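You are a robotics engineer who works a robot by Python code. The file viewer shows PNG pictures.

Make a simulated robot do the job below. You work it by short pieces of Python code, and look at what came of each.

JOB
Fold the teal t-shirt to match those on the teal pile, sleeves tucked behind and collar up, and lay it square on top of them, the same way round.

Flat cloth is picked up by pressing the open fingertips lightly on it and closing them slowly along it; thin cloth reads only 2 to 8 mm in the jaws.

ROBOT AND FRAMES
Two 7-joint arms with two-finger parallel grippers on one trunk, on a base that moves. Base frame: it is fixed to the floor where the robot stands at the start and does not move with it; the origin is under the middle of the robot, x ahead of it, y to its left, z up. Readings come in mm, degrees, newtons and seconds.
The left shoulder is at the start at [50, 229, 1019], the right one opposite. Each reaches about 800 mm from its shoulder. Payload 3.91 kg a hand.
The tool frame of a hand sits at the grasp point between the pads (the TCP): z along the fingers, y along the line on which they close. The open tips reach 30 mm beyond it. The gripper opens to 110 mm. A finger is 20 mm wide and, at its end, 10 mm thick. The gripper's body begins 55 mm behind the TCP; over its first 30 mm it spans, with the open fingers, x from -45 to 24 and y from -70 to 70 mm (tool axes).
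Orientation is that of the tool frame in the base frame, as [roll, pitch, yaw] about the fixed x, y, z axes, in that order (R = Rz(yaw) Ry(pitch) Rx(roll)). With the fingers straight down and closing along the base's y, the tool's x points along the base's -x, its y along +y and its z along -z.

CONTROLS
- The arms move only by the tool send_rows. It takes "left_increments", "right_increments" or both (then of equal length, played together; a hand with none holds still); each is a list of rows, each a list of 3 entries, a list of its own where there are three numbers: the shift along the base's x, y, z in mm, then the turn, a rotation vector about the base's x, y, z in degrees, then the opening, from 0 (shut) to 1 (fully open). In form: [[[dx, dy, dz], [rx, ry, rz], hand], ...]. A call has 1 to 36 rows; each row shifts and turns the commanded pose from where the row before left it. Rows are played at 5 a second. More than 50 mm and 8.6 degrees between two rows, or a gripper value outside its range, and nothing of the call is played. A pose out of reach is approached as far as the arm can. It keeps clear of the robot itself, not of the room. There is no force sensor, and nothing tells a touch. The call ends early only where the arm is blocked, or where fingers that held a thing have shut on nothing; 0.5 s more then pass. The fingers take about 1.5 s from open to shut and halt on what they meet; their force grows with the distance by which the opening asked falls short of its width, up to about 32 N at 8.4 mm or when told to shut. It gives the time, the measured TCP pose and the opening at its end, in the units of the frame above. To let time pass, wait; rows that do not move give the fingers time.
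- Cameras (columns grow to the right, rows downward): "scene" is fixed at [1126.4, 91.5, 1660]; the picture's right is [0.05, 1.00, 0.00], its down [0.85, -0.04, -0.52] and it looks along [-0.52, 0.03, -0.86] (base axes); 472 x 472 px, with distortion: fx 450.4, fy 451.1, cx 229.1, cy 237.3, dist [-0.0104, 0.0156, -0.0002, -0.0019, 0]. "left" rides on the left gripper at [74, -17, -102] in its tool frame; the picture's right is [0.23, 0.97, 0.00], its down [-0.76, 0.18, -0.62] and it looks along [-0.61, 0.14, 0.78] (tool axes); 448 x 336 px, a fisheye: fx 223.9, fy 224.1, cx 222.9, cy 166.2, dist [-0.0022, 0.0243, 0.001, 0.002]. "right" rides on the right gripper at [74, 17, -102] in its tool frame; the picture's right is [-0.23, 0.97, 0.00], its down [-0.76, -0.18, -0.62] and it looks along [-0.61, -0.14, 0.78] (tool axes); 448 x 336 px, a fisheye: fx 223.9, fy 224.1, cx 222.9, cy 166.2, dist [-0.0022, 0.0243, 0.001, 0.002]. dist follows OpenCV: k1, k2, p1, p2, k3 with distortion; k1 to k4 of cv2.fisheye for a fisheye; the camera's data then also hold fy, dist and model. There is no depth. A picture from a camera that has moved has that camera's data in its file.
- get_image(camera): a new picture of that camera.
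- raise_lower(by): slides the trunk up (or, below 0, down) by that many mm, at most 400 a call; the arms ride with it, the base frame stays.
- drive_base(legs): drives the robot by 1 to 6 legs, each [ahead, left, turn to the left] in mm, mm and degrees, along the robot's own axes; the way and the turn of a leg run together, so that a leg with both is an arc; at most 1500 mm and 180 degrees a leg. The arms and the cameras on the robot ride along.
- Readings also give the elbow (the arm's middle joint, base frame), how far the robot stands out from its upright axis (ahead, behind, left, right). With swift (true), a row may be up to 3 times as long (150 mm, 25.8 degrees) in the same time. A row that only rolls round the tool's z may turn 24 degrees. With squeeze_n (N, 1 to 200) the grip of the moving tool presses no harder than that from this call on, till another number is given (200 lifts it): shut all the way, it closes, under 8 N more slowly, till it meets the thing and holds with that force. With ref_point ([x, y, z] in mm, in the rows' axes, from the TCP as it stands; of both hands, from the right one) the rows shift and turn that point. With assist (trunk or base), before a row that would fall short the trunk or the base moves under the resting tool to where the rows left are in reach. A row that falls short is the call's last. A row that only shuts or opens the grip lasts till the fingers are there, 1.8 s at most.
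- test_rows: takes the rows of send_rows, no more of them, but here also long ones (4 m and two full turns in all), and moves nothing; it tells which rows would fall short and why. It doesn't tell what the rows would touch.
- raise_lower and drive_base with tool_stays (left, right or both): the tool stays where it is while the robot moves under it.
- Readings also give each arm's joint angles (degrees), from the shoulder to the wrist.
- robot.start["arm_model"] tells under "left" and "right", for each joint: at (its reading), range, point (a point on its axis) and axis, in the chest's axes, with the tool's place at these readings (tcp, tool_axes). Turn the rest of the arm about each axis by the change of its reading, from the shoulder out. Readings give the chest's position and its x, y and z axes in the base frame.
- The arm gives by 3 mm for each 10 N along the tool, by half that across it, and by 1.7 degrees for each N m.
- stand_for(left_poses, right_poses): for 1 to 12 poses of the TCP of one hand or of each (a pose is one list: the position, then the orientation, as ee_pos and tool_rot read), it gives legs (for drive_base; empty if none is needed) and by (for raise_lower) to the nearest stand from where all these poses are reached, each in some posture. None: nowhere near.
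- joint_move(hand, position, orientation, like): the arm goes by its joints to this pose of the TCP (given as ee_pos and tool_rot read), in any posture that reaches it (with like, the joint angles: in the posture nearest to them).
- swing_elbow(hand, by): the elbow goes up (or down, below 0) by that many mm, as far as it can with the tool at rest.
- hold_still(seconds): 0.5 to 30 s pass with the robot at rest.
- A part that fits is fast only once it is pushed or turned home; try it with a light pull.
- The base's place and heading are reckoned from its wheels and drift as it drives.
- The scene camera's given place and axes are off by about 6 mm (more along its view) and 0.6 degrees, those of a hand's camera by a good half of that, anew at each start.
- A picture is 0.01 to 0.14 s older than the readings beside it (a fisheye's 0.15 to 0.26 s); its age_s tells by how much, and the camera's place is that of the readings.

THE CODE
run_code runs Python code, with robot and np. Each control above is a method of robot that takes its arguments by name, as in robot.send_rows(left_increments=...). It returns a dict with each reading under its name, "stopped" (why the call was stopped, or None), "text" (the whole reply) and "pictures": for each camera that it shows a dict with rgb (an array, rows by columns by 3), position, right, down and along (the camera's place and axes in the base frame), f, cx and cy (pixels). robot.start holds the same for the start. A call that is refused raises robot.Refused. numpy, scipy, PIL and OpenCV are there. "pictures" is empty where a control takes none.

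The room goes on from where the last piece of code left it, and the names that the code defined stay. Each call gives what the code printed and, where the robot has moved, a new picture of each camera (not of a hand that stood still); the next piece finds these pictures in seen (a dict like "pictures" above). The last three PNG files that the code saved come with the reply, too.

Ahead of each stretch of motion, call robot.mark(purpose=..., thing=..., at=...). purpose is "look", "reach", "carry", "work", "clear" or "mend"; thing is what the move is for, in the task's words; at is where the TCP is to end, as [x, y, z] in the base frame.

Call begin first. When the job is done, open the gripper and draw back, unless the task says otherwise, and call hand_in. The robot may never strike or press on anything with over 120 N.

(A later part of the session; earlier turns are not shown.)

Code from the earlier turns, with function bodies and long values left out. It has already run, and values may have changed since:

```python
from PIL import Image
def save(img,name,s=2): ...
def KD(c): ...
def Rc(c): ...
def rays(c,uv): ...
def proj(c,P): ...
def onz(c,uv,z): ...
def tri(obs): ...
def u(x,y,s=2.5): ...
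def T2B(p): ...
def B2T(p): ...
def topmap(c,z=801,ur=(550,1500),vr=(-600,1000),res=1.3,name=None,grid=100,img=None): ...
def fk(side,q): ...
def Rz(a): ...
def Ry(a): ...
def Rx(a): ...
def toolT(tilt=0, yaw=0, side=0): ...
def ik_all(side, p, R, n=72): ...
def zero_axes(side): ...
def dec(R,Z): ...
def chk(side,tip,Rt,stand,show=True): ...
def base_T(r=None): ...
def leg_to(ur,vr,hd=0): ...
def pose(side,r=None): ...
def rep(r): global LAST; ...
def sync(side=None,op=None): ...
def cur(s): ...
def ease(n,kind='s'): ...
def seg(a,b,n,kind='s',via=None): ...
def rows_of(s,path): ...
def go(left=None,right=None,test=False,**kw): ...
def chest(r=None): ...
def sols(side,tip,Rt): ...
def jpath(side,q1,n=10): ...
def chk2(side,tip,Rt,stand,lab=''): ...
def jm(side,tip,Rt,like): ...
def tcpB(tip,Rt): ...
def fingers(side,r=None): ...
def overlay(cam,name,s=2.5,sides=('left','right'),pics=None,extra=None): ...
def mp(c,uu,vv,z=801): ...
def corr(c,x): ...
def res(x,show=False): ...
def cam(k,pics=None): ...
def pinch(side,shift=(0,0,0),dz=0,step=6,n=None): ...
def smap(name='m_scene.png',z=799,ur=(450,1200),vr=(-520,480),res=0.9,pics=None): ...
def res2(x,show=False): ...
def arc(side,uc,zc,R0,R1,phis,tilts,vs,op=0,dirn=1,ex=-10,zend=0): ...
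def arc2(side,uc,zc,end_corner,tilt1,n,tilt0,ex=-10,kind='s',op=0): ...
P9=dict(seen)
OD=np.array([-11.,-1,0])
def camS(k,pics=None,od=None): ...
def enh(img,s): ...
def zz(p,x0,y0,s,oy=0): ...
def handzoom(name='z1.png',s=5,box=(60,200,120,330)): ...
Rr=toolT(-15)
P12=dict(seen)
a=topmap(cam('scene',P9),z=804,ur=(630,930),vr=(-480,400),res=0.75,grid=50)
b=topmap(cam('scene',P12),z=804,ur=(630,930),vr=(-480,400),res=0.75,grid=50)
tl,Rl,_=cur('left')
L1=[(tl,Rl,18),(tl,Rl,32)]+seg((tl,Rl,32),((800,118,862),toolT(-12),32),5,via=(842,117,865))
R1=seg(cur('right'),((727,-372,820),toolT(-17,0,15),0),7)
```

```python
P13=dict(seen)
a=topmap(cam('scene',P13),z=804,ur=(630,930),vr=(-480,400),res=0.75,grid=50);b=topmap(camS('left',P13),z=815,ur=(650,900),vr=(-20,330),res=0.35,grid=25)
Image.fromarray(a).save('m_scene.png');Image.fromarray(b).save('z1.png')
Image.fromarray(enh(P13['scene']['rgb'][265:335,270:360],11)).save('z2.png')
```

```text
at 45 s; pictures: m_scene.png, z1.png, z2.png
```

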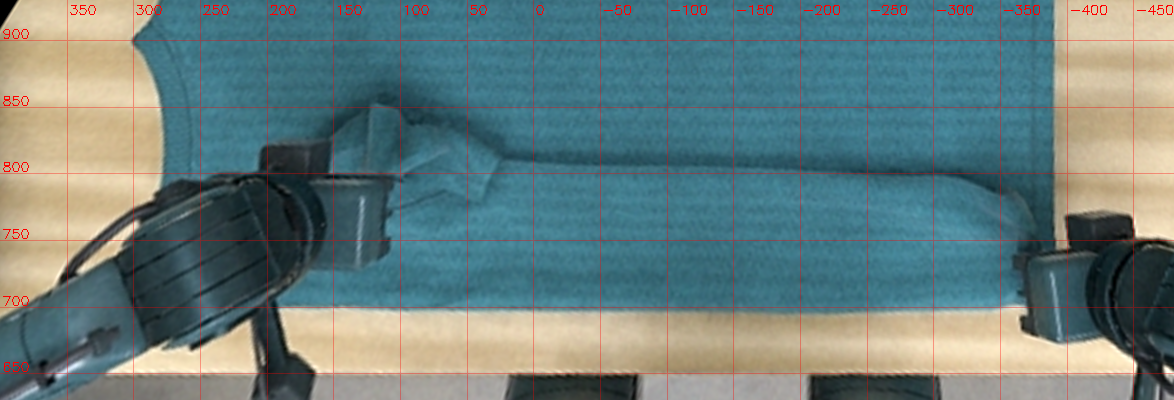

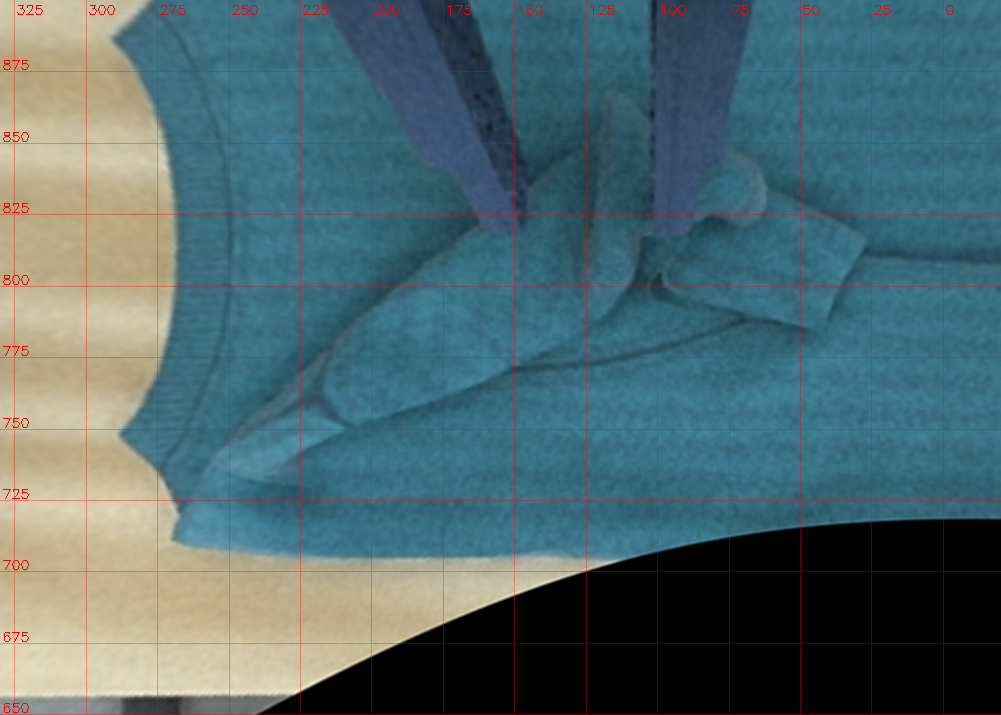

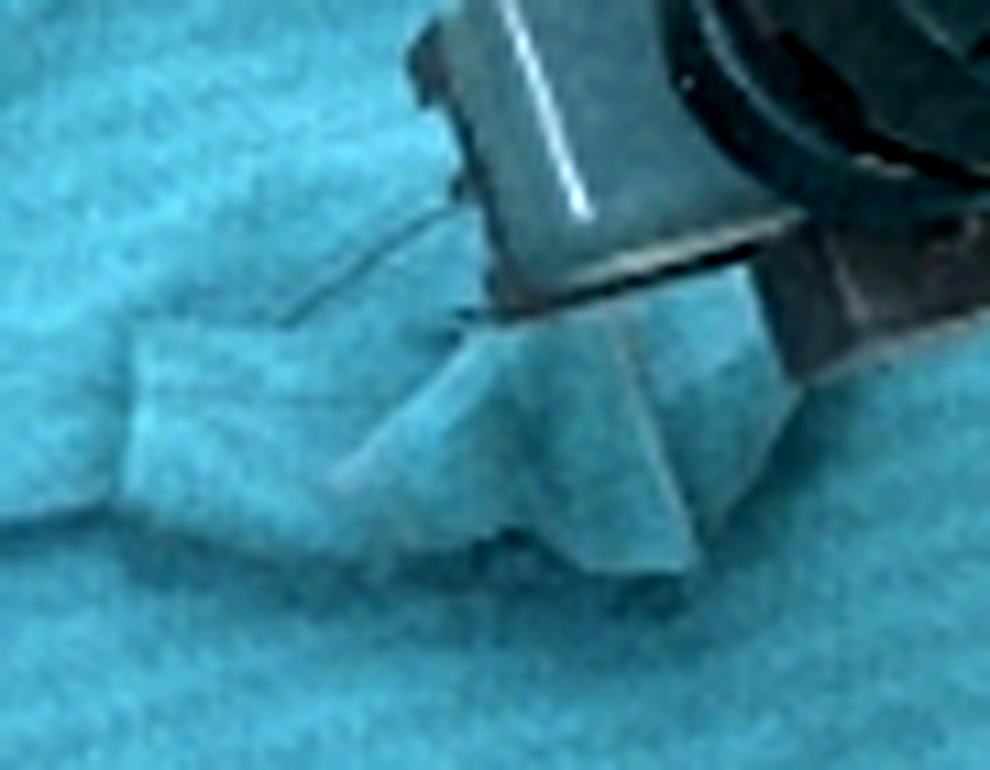

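```python
cl=camS('left',P13);cs=camS('scene',P13)
for nm,a,b in [('tip',(345,625),(695,565)),('tip',(348,610),(695,565)),('cufflow',(78,237),(135,325)),('armpit',(2,375),(118,500)),('seam/cuff',(190,265),(285,325)),('fold x',(375,560),(700,540))]:
    X,e=tri([(cl,zz(a,120,20,4)),(cs,zz(b,270,265,11))]);print(nm,B2T(X)+OD,np.round(e,1))
Image.fromarray(enh(P13['left']['rgb'][95:195,150:270],9)).save('z1.png')
```

```text
tip [848.8 114.7 825.9] [2. 2.]
tip [847.3 115.6 821.6] [1.5 1.5]
cufflow [773.   39.4 810.2] [3. 3.]
armpit [806.   24.7 813.4] [3.7 3.7]
seam/cuff [777.6  66.1 805.6] [1.2 1.2]
fold x [839.3 121.3 809.8] [0.5 0.5]
at 45 s; pictures: z1.png
```

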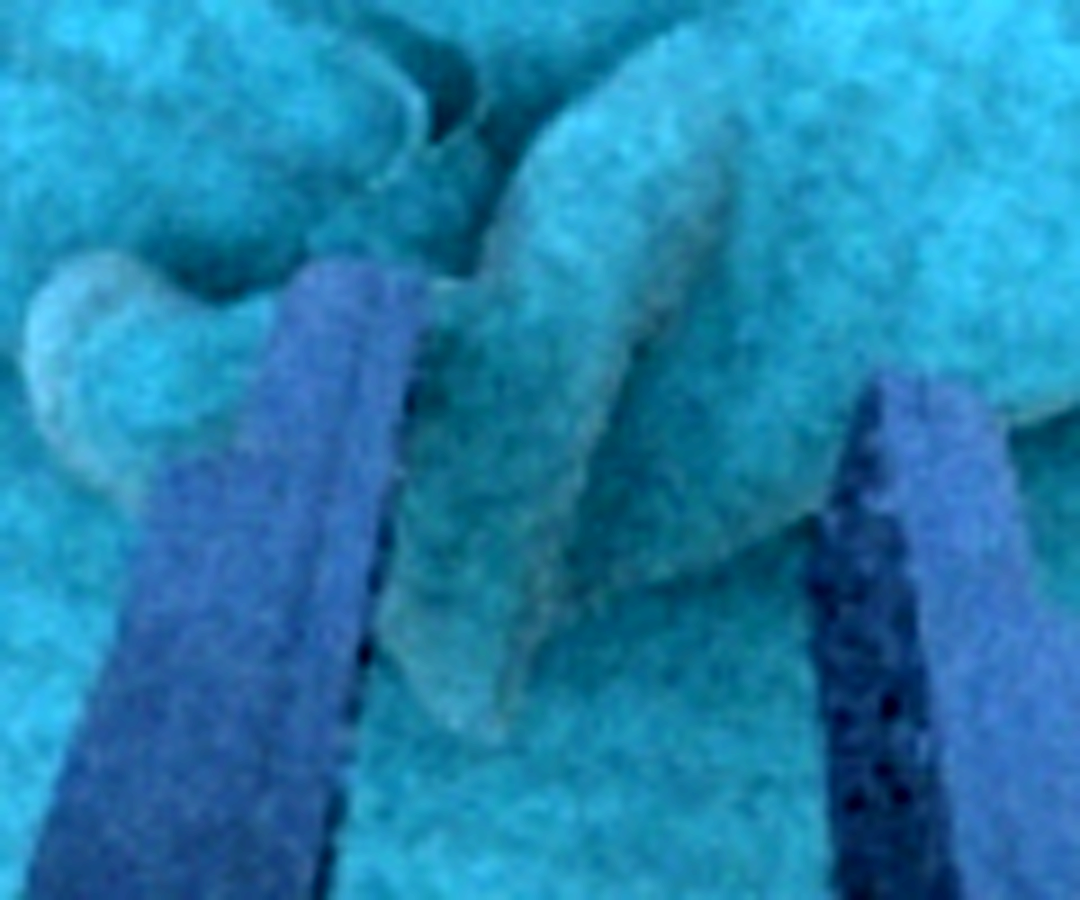

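```python
Rl=toolT(-30);g=(840,114,817)
L1=seg(cur('left'),(g,Rl,26),6,via=(850,114,858))+[(g,Rl,o) for o in (20,14,0,0)]
L1+=seg(L1[-1],((832,118,858),toolT(-32),0),4,via=(842,114,840))
r=go(L1,None);handzoom(box=(20,180,120,330),s=4)
```

```text
left rows 14 max step 15.5 mm 3.8 deg
t 54.4 stopped None base [ 517.8 -140.5    0.2] chest [ 520.2 -140.  1219.5] out [490.0, 300.0, 530.0, 580.0]
  left tipT [832.2 117.9 858.2] zT [-0.53, -0.0, -0.85] open 4.0 q [72.0, 53.0, -98.0, 101.0, 98.0, -91.0, 47.0] elbT [ 760.  326. 1153.]
  right tipT [ 727.  -371.5  819.3] zT [-0.29, 0.24, -0.93] open 2.4 q [79.0, 70.0, -124.0, 129.0, -99.0, 55.0, -127.0] elbT [ 686. -655. 1185.]
  err left [ 0.2 -0.   0.2] 0.1 deg
at 56 s; pictures: scene, left, z1.png
```

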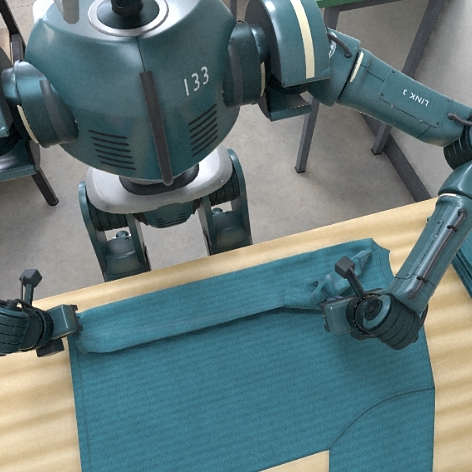

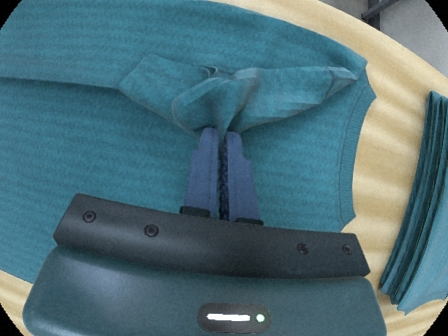

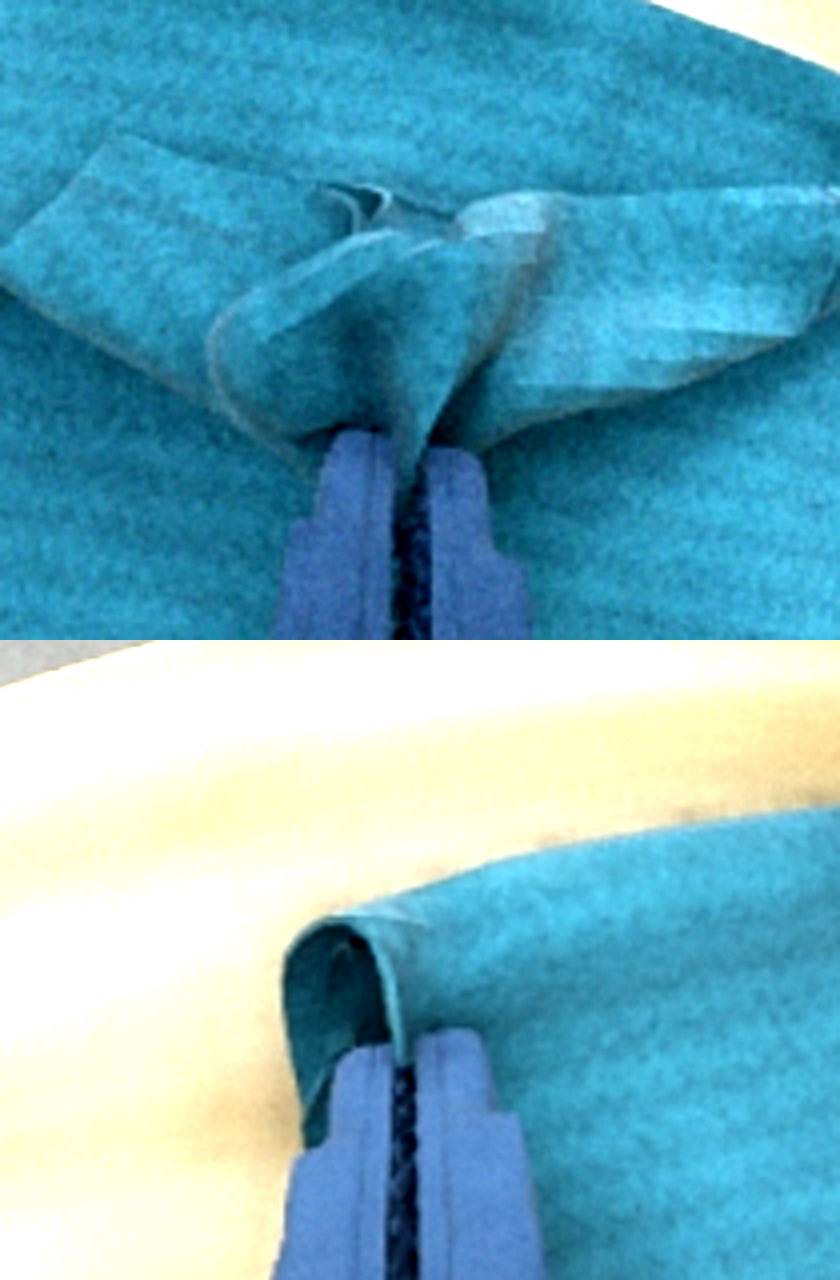

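```python
L1=seg(cur('left'),((834,116,826),toolT(-30),0),3)
t_,Rl,_=L1[-1]
L1+=[(t_,Rl,18),(t_,Rl,30)]+seg((t_,Rl,30),((785,120,864),toolT(-8),30),5,via=(836,118,868))
r=go(L1,None);P14=dict(seen)
Image.fromarray(enh(P14['left']['rgb'][60:190,110:300],6)).save('z1.png')
Image.fromarray(enh(P14['scene']['rgb'][255:335,270:360],11)).save('z2.png')
```

```text
left rows 10 max step 19.7 mm 5.6 deg
t 58.5 stopped None base [ 517.8 -140.5    0.2] chest [ 520.4 -139.9 1218.5] out [340.0, 300.0, 580.0, 580.0]
  left tipT [785.  119.8 864.4] zT [-0.14, -0.0, -0.99] open 29.9 q [71.0, 70.0, -101.0, 133.0, 72.0, -77.0, 64.0] elbT [ 685.  375. 1174.]
  right tipT [ 727.1 -371.6  819.3] zT [-0.29, 0.24, -0.93] open 2.2 q [79.0, 70.0, -124.0, 129.0, -99.0, 55.0, -127.0] elbT [ 686. -656. 1185.]
  err left [-0.1 -0.2  0.4] 0.2 deg
at 58 s; pictures: scene, left, z1.png, z2.png
```

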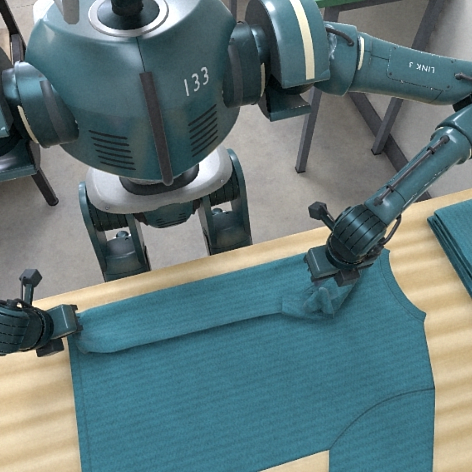

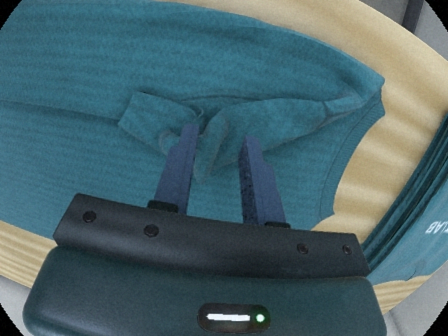

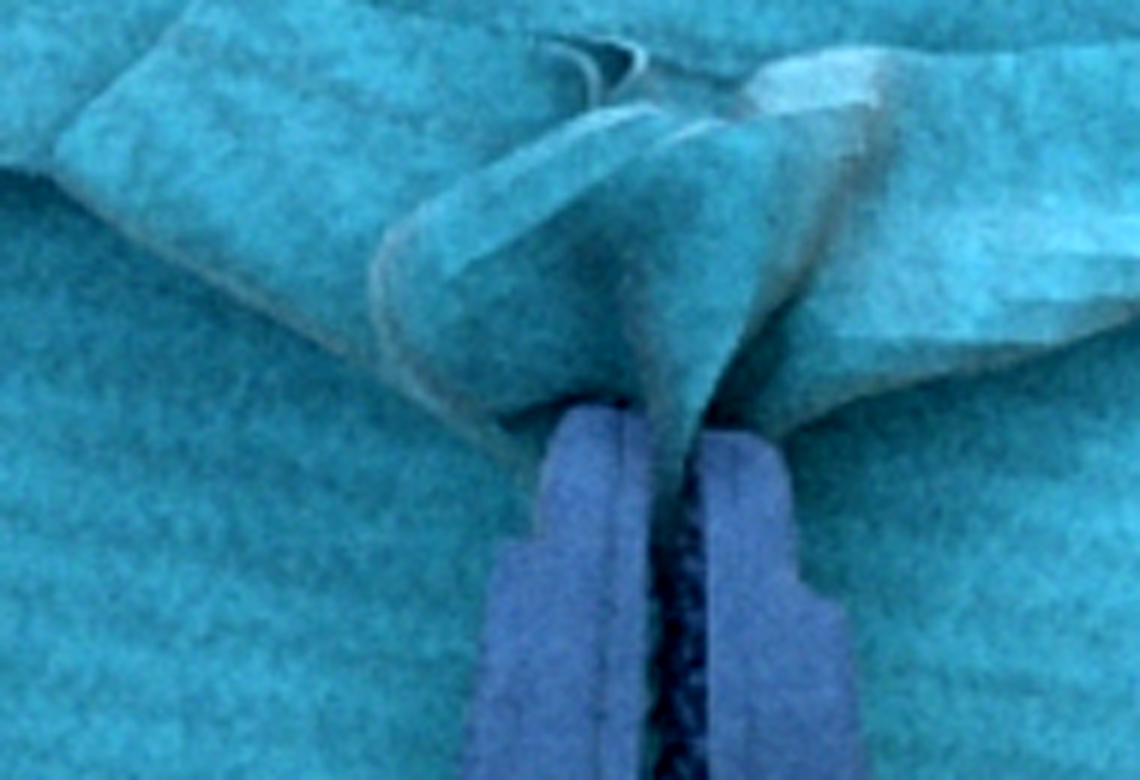

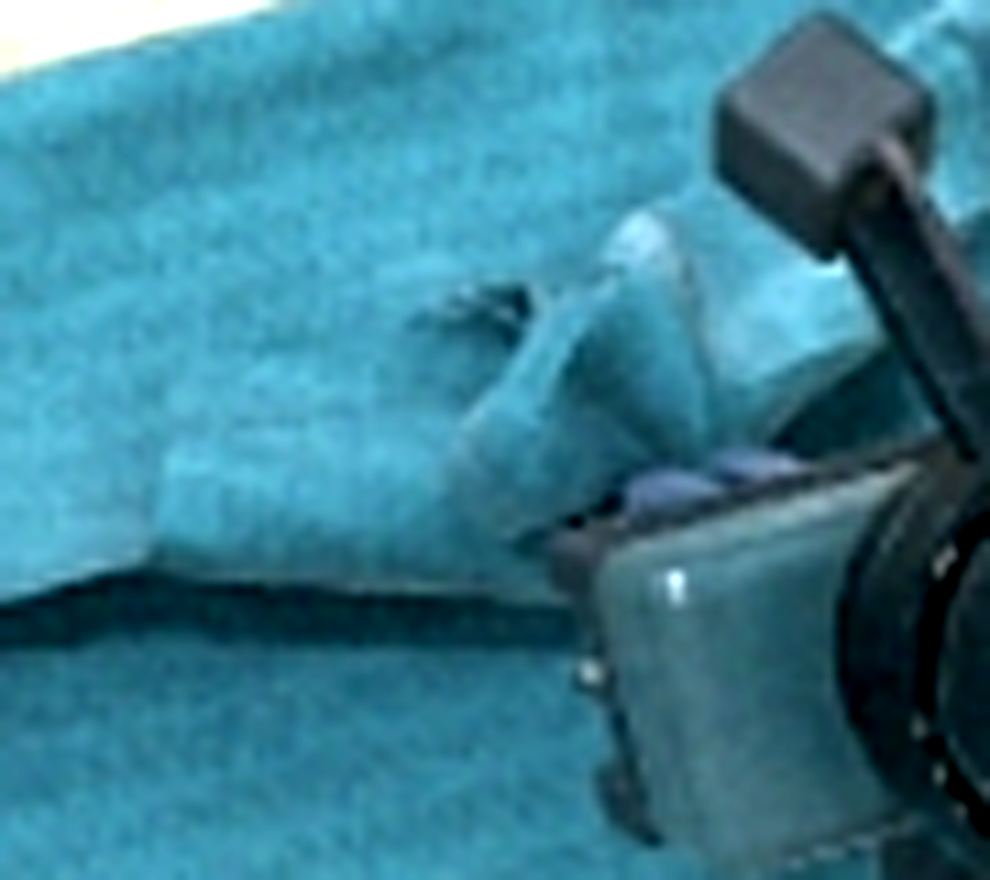

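```python
P15=dict(seen)
Image.fromarray(enh(P15['left']['rgb'][80:190,140:280],8)).save('z1.png')
Image.fromarray(enh(P15['scene']['rgb'][265:335,270:360],11)).save('z2.png')
Image.fromarray(topmap(cam('left',P15),z=824,ur=(720,880),vr=(20,220),res=0.2,grid=20)).save('z3.png')
```

```text
at 58 s; pictures: z1.png, z2.png, z3.png
```

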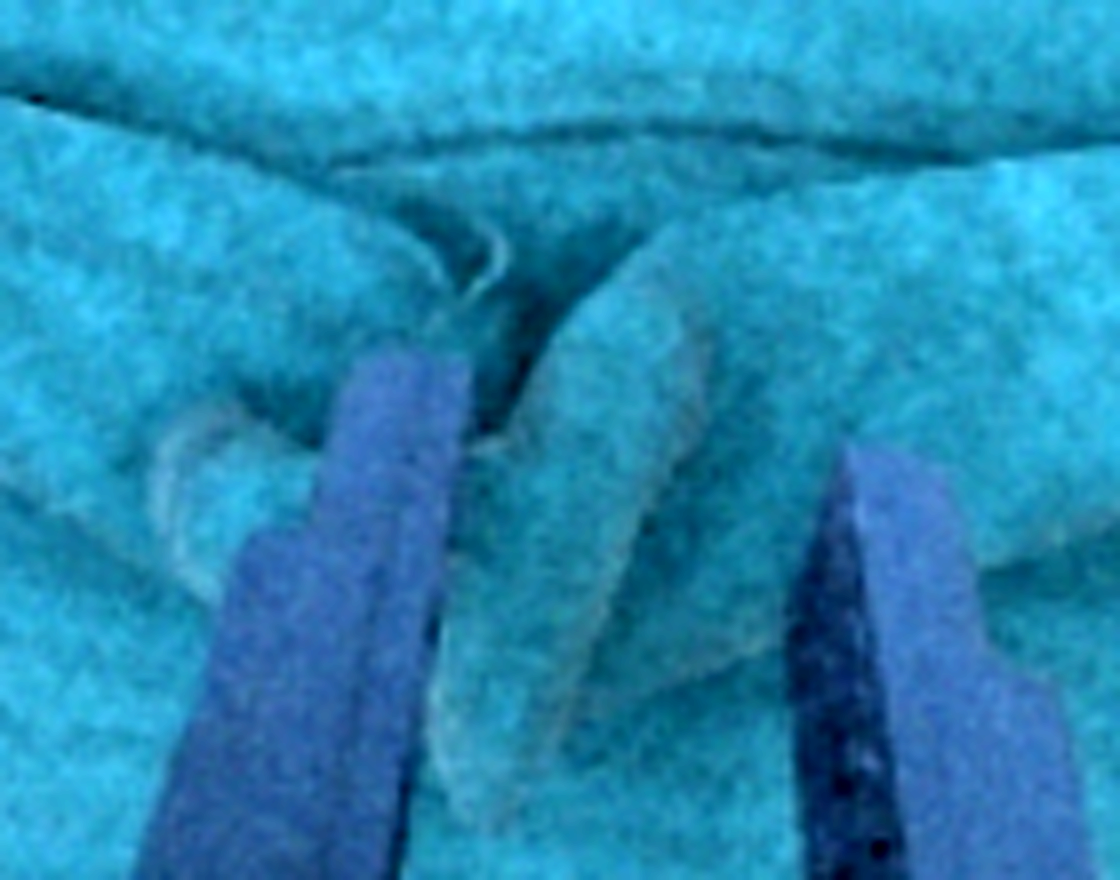

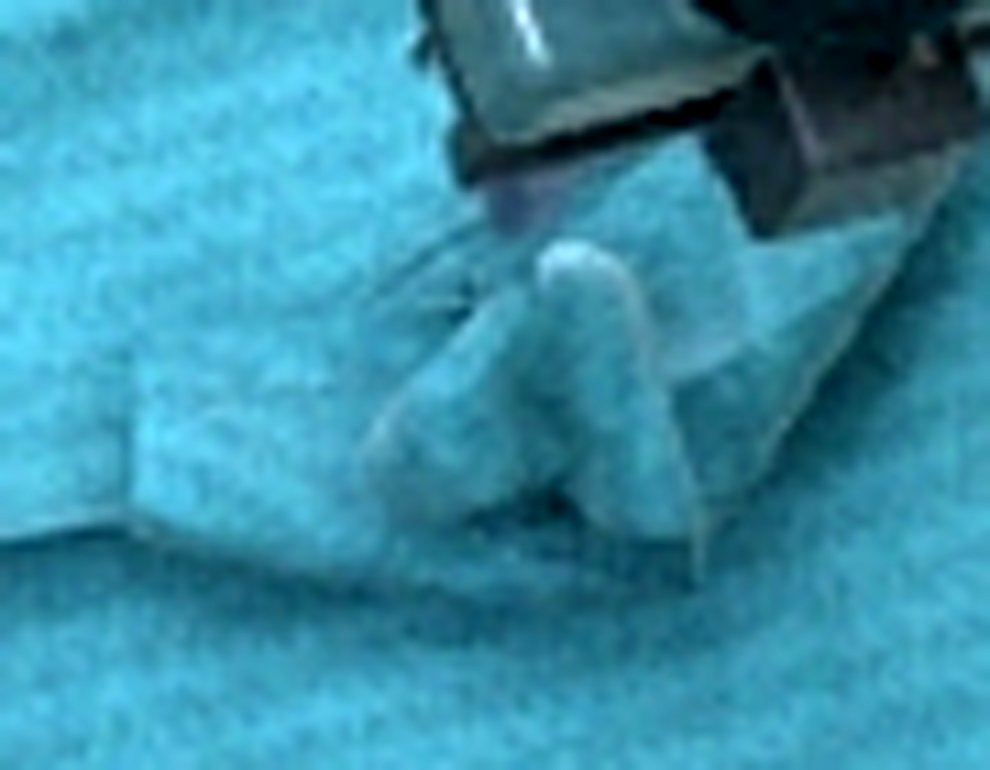

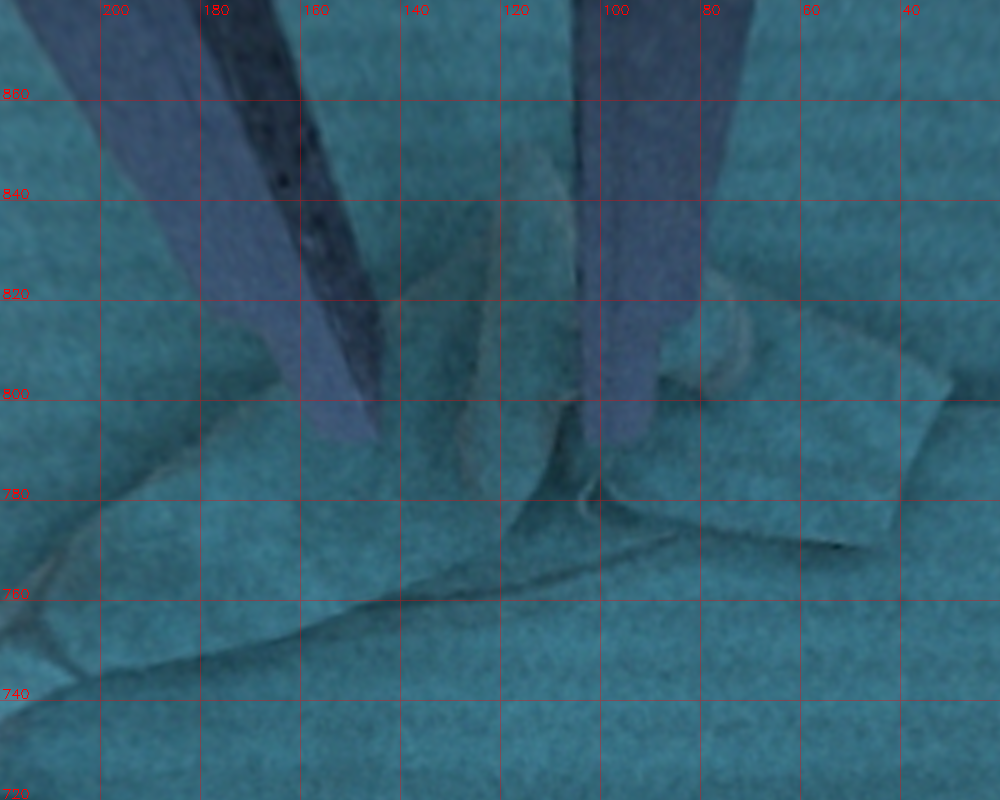

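```python
cl=camS('left',P15);cs=camS('scene',P15)
for nm,a,b in [('lip end',(152,480),(365,465)),('lip near',(215,420),(395,405)),('lip far',(200,590),(390,530)),('junction',(500,445),(530,285)),('peak',(600,400),(580,250)),('nose',(490,825),(697,565)),('cuff edge',(505,260),(475,275))]:
    X,e=tri([(cl,zz(a,140,80,8)),(cs,zz(b,270,265,11))]);print(nm,B2T(X)+OD,np.round(e,1))
for z in (815,822,829): print(B2T(onz(cam('left',P15),[zz((152,480),140,80,8),zz((215,410),140,80,8),zz((200,590),140,80,8)],z)))
```

```text
lip end [813.   67.3 819.8] [2.1 2.1]
lip near [803.9  75.1 821.8] [1. 1.]
lip far [826.1  71.  817.1] [5.4 5.4]
junction [794.3 104.8 835.2] [2.8 2.8]
peak [789.  115.4 832.8] [1.3 1.3]
nose [848.6 114.2 825.6] [1.1 1.1]
cuff edge [781.6 102.2 814.2] [2.3 2.3]
[[816.5  68.2 815. ]
 [806.3  74.8 815. ]
 [830.   75.4 815. ]]
[[813.   69.5 822. ]
 [803.2  75.8 822. ]
 [826.   76.5 822. ]]
[[809.6  70.9 829. ]
 [800.1  76.9 829. ]
 [822.   77.5 829. ]]
at 58 s; pictures: none, as the robot has not moved
```

```python
Rl=toolT(-6);g=(807,84,816)
L1=seg(cur('left'),(g,Rl,40),6,via=(807,84,858))+[(g,Rl,o) for o in (33,26,20,14,0,0)]
L1+=seg(L1[-1],((815,100,868),toolT(-15),0),5,via=(808,86,845))
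r=go(L1,None);handzoom(box=(20,180,120,330),s=4)
```

```text
left rows 17 max step 14.0 mm 2.3 deg
t 68.2 stopped None base [ 517.8 -140.5    0.2] chest [ 520.3 -139.9 1218.9] out [400.0, 300.0, 550.0, 580.0]
  left tipT [815.   99.7 868.1] zT [-0.26, -0.0, -0.97] open 4.8 q [73.0, 61.0, -98.0, 122.0, 83.0, -81.0, 61.0] elbT [ 728.  351. 1166.]
  right tipT [ 727.  -371.5  819.3] zT [-0.29, 0.24, -0.93] open 2.2 q [79.0, 70.0, -124.0, 129.0, -99.0, 55.0, -127.0] elbT [ 686. -656. 1185.]
  err left [-0.1 -0.2  0.1] 0.3 deg
at 68 s; pictures: scene, left, z1.png
```

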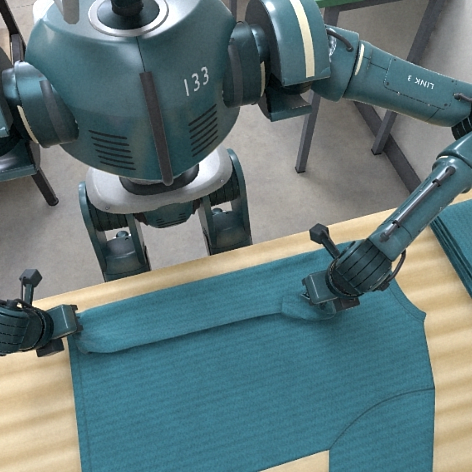

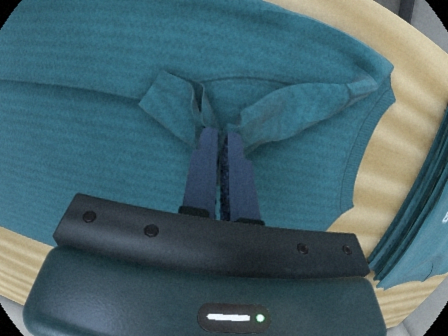

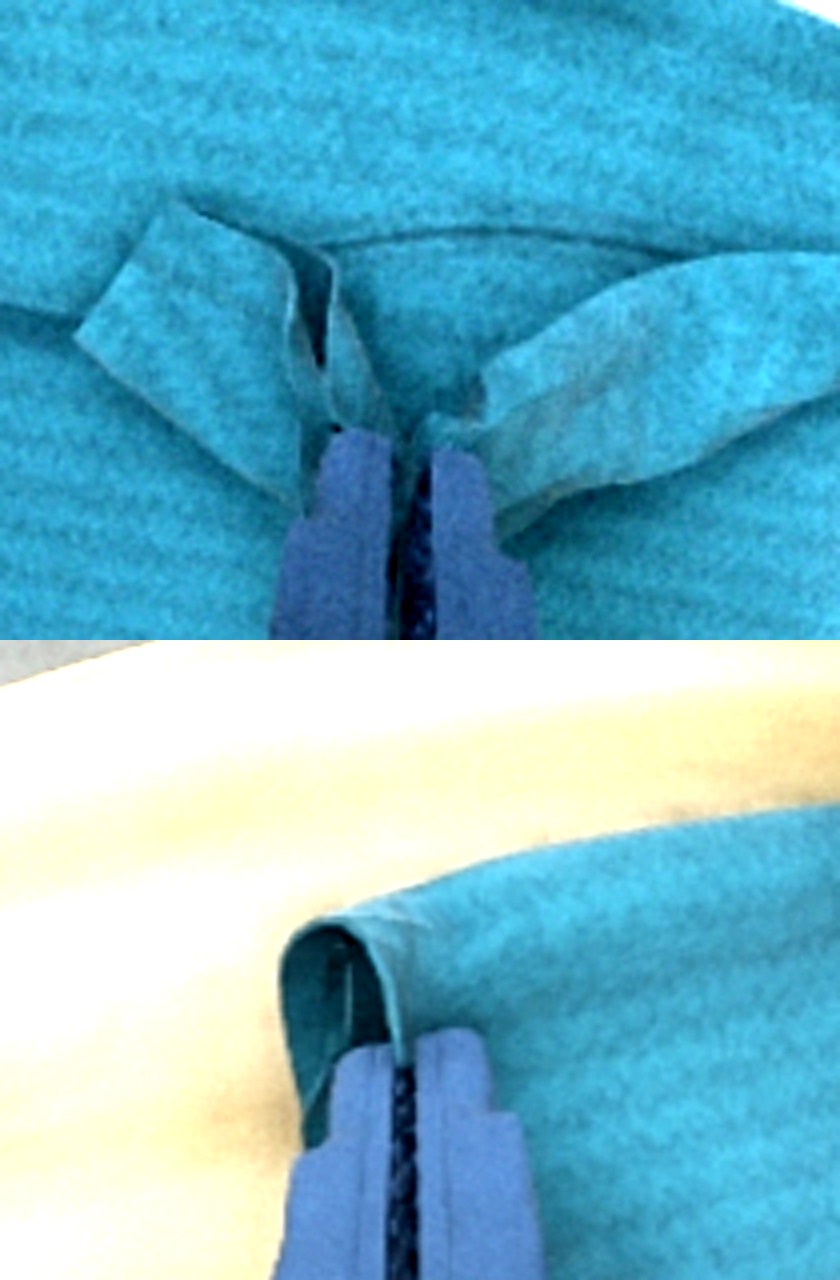

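```python
st=(520,-140,0,200)
for tl_ in (-40,-45,-50):
    chk2('left',(655,135,1008),toolT(tl_),st)
chk2('right',(660,-372,866),toolT(-42,0,10),st)
L1=seg(cur('left'),((658,135,1006),toolT(-46),0),14,via=(835,130,990))
R1=seg(cur('right'),((660,-372,864),toolT(-42,0,10),0),14,via=(712,-372,862))
for p in L1[::2]: print(p[0],np.hypot(p[0][0]-685,p[0][2]-806).round())
r=go(L1,R1,test=True)
```

```text
left [ 655  135 1008] d=235 | m=2 [39, 77, -48, 142, 115, -111, 69] | m=2 [39, 77, -48, 142, -65, 111, -111]
 left [ 655  135 1008] d=251 | m=5 [59, 77, -71, 139, 118, -108, 67] | m=5 [59, 77, -71, 139, -62, 108, -113]
 left [ 655  135 1008] d=267 | m=8 [77, 76, -93, 136, 121, -106, 64] | m=8 [77, 76, -93, 136, -59, 106, -116]
 right [ 660 -372  866] d=307 | m=17 [81, 64, -124, 127, 103, -72, 50] | m=17 [81, 64, -124, 127, -77, 72, -130]
[816.3 102.5 878.1] 150.0
[816.3 109.  904.7] 164.0
[807.6 116.6 935.2] 178.0
[785.8 123.8 963.5] 187.0
[751.1 129.2 984.9] 191.0
[710.1 132.7 998.1] 194.0
[ 672.5  134.5 1004.5] 199.0
left rows 14 max step 20.5 mm 2.8 deg
right rows 14 max step 6.3 mm 2.3 deg
every row is in reach
at 68 s; pictures: scene
```

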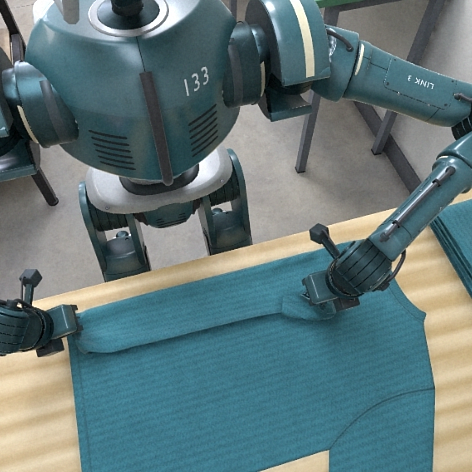

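```python
robot.mark(purpose='mend',thing='teal t-shirt (lay near side again, sleeve stretched)',at=tcpB((885,135,822),toolT(-55)))
r=go(L1,R1)
```

```text
left rows 14 max step 20.5 mm 2.8 deg
right rows 14 max step 6.3 mm 2.3 deg
t 71.7 stopped None base [ 517.8 -140.5    0.2] chest [ 519.9 -140.  1219.4] out [350.0, 300.0, 590.0, 570.0]
  left tipT [ 657.9  135.2 1005.5] zT [-0.72, 0.0, -0.7] open 4.8 q [80.0, 77.0, -94.0, 138.0, 119.0, -104.0, 64.0] elbT [ 658.  387. 1203.]
  right tipT [ 660.  -371.1  863.7] zT [-0.67, 0.13, -0.73] open 2.4 q [81.0, 64.0, -125.0, 127.0, -77.0, 72.0, -130.0] elbT [ 720. -639. 1184.]
  err left [-0.2  0.1 -0.3] 0.3 deg
  err right [ 0.   0.8 -0.4] 0.3 deg
at 72 s; pictures: scene, right, left
```

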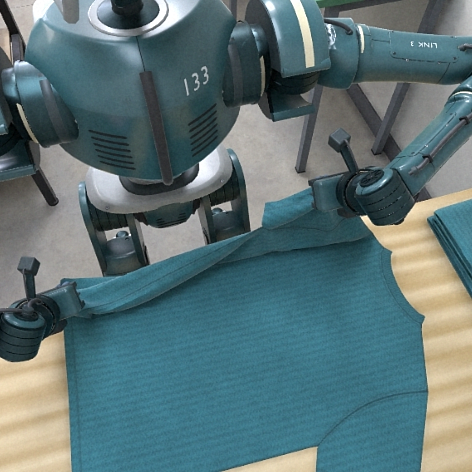

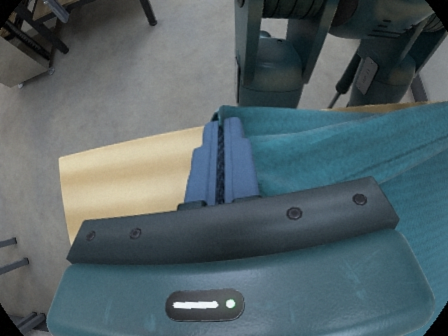

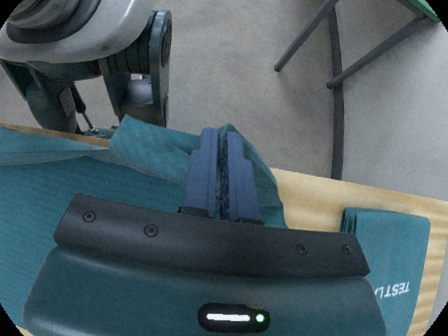

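```python
P16=dict(seen)
smap(z=800,ur=(550,1150),vr=(-480,400),res=0.75);
Image.fromarray(enh(P16['scene']['rgb'][170:350,30:420],3)).save('z1.png')
handzoom('z2.png',box=(70,200,0,448),s=2.8)
```

```text
at 73 s; pictures: m_scene.png, z1.png, z2.png
```

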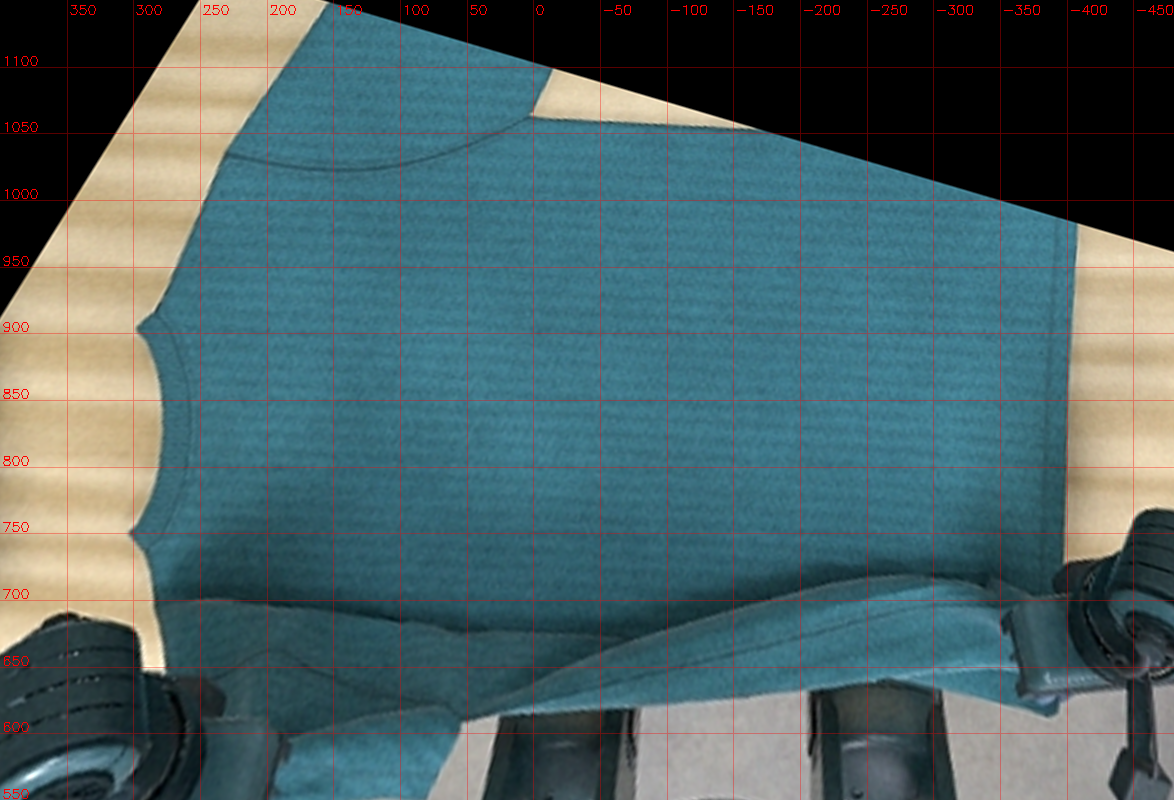

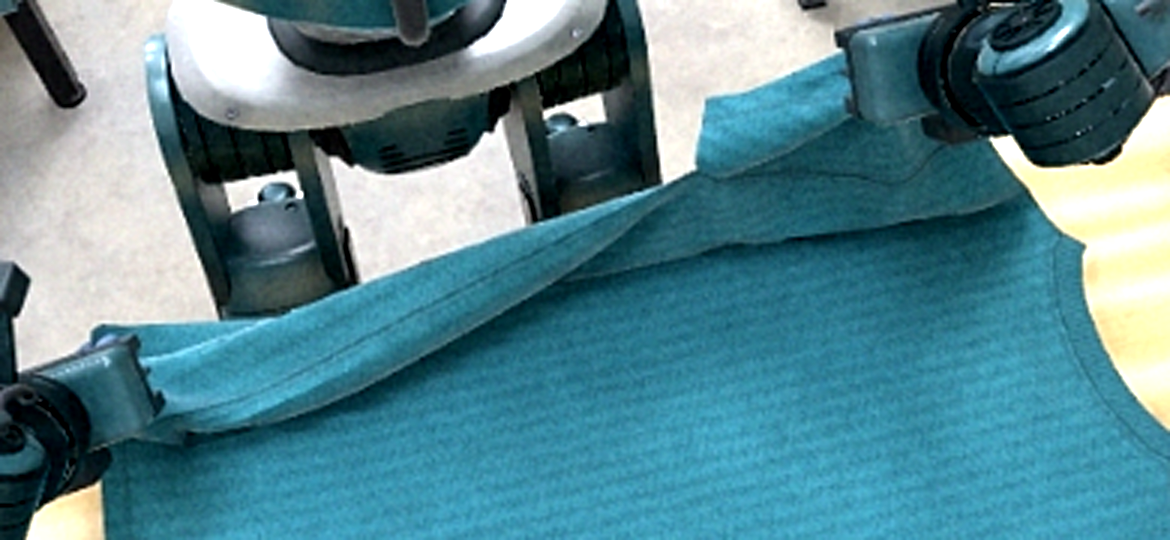

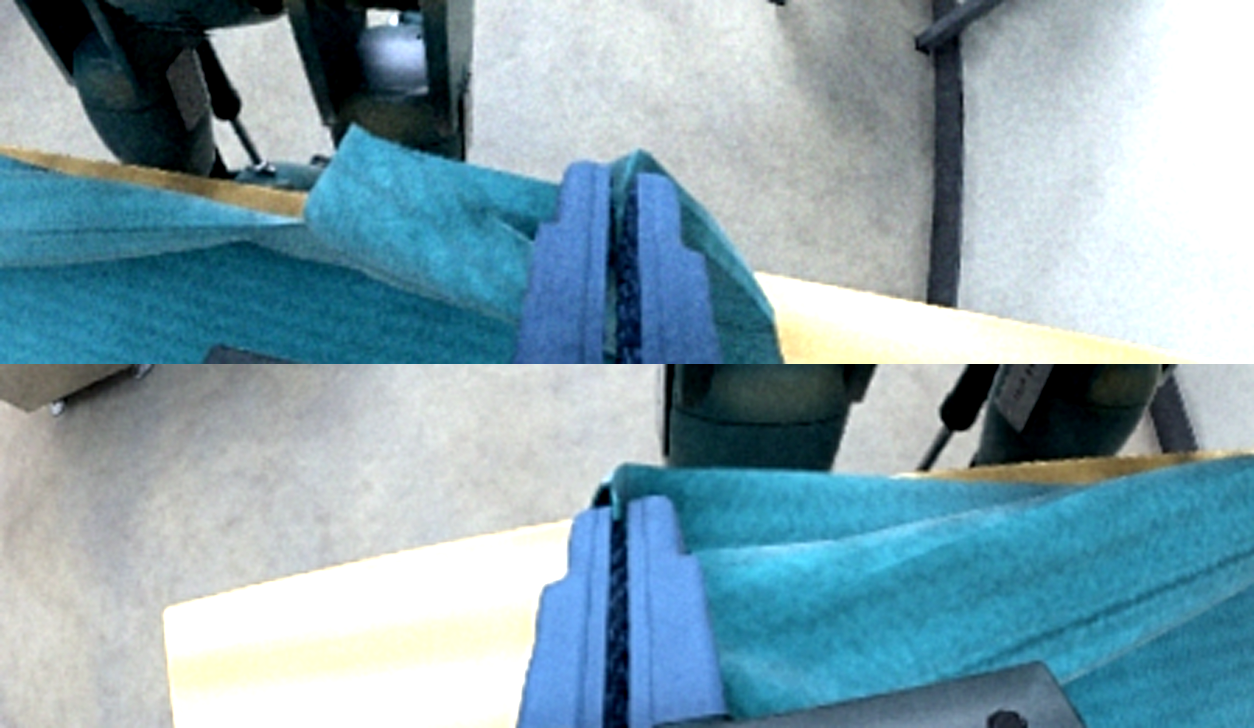

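```python
L1=arc2('left',667,806,(862,130,822),-55,16,-46,ex=0)
R1=seg(cur('right'),((670,-380,820),toolT(-22,0,12),0),16,via=(672,-376,850))
r=go(L1,R1,test=True)
if 'short' not in r['text']:
    go(L1,R1)
def now():
    return {k:robot.get_image(camera=k)['pictures'][k] for k in ('scene','left','right')}
P17=now()
smap(z=804,ur=(600,1150),vr=(-480,400),res=0.75,pics=P17);
```

```text
left rows 16 max step 24.6 mm 0.7 deg
right rows 16 max step 3.5 mm 1.6 deg
every row is in reach
left rows 16 max step 24.6 mm 0.7 deg
right rows 16 max step 3.5 mm 1.6 deg
t 76.2 stopped None base [ 517.8 -140.5    0.2] chest [ 520.3 -139.9 1218.9] out [580.0, 300.0, 450.0, 590.0]
  left tipT [862.1 130.1 822.1] zT [-0.82, 0.0, -0.57] open 4.8 q [67.0, 34.0, -104.0, 61.0, 112.0, -106.0, 27.0] elbT [ 816.  244. 1110.]
  right tipT [ 670.1 -379.   819.2] zT [-0.38, 0.19, -0.91] open 2.4 q [75.0, 73.0, -126.0, 134.0, -103.0, 58.0, -124.0] elbT [ 669. -661. 1181.]
  err left [0.1 0.1 0.1] 0.1 deg
  err right [ 0.2  1.  -0.8] 0.3 deg
at 76 s; pictures: scene, right, left, m_scene.png
```

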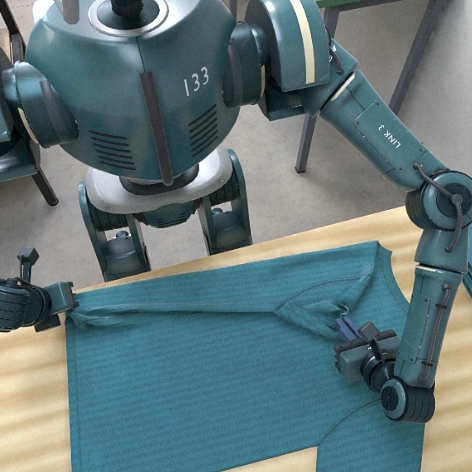

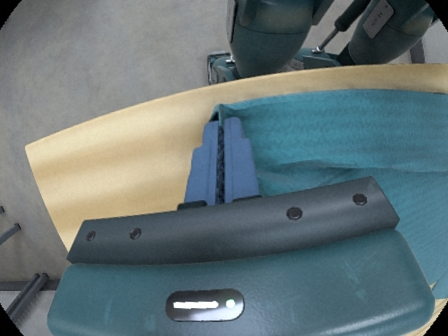

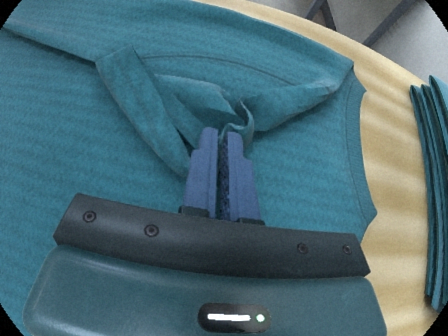

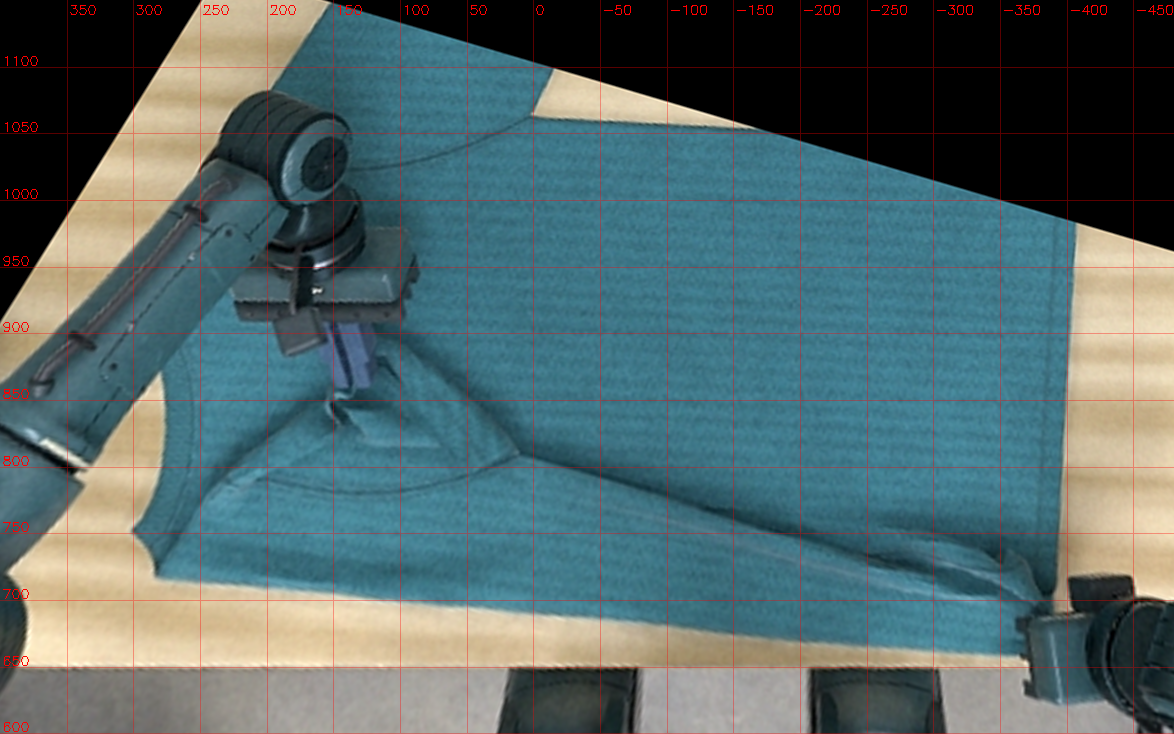

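```python
Image.fromarray(enh(P17['left']['rgb'][20:210,80:380],4)).save('z1.png')
Image.fromarray(enh(P17['scene']['rgb'][230:360,260:400],8)).save('z2.png')
a=enh(P17['scene']['rgb'][270:350,50:250],6);b=enh(P17['right']['rgb'][80:200,198:438],5)
Image.fromarray(np.vstack([a,b])).save('z3.png')
```

```text
at 76 s; pictures: z1.png, z2.png, z3.png
```

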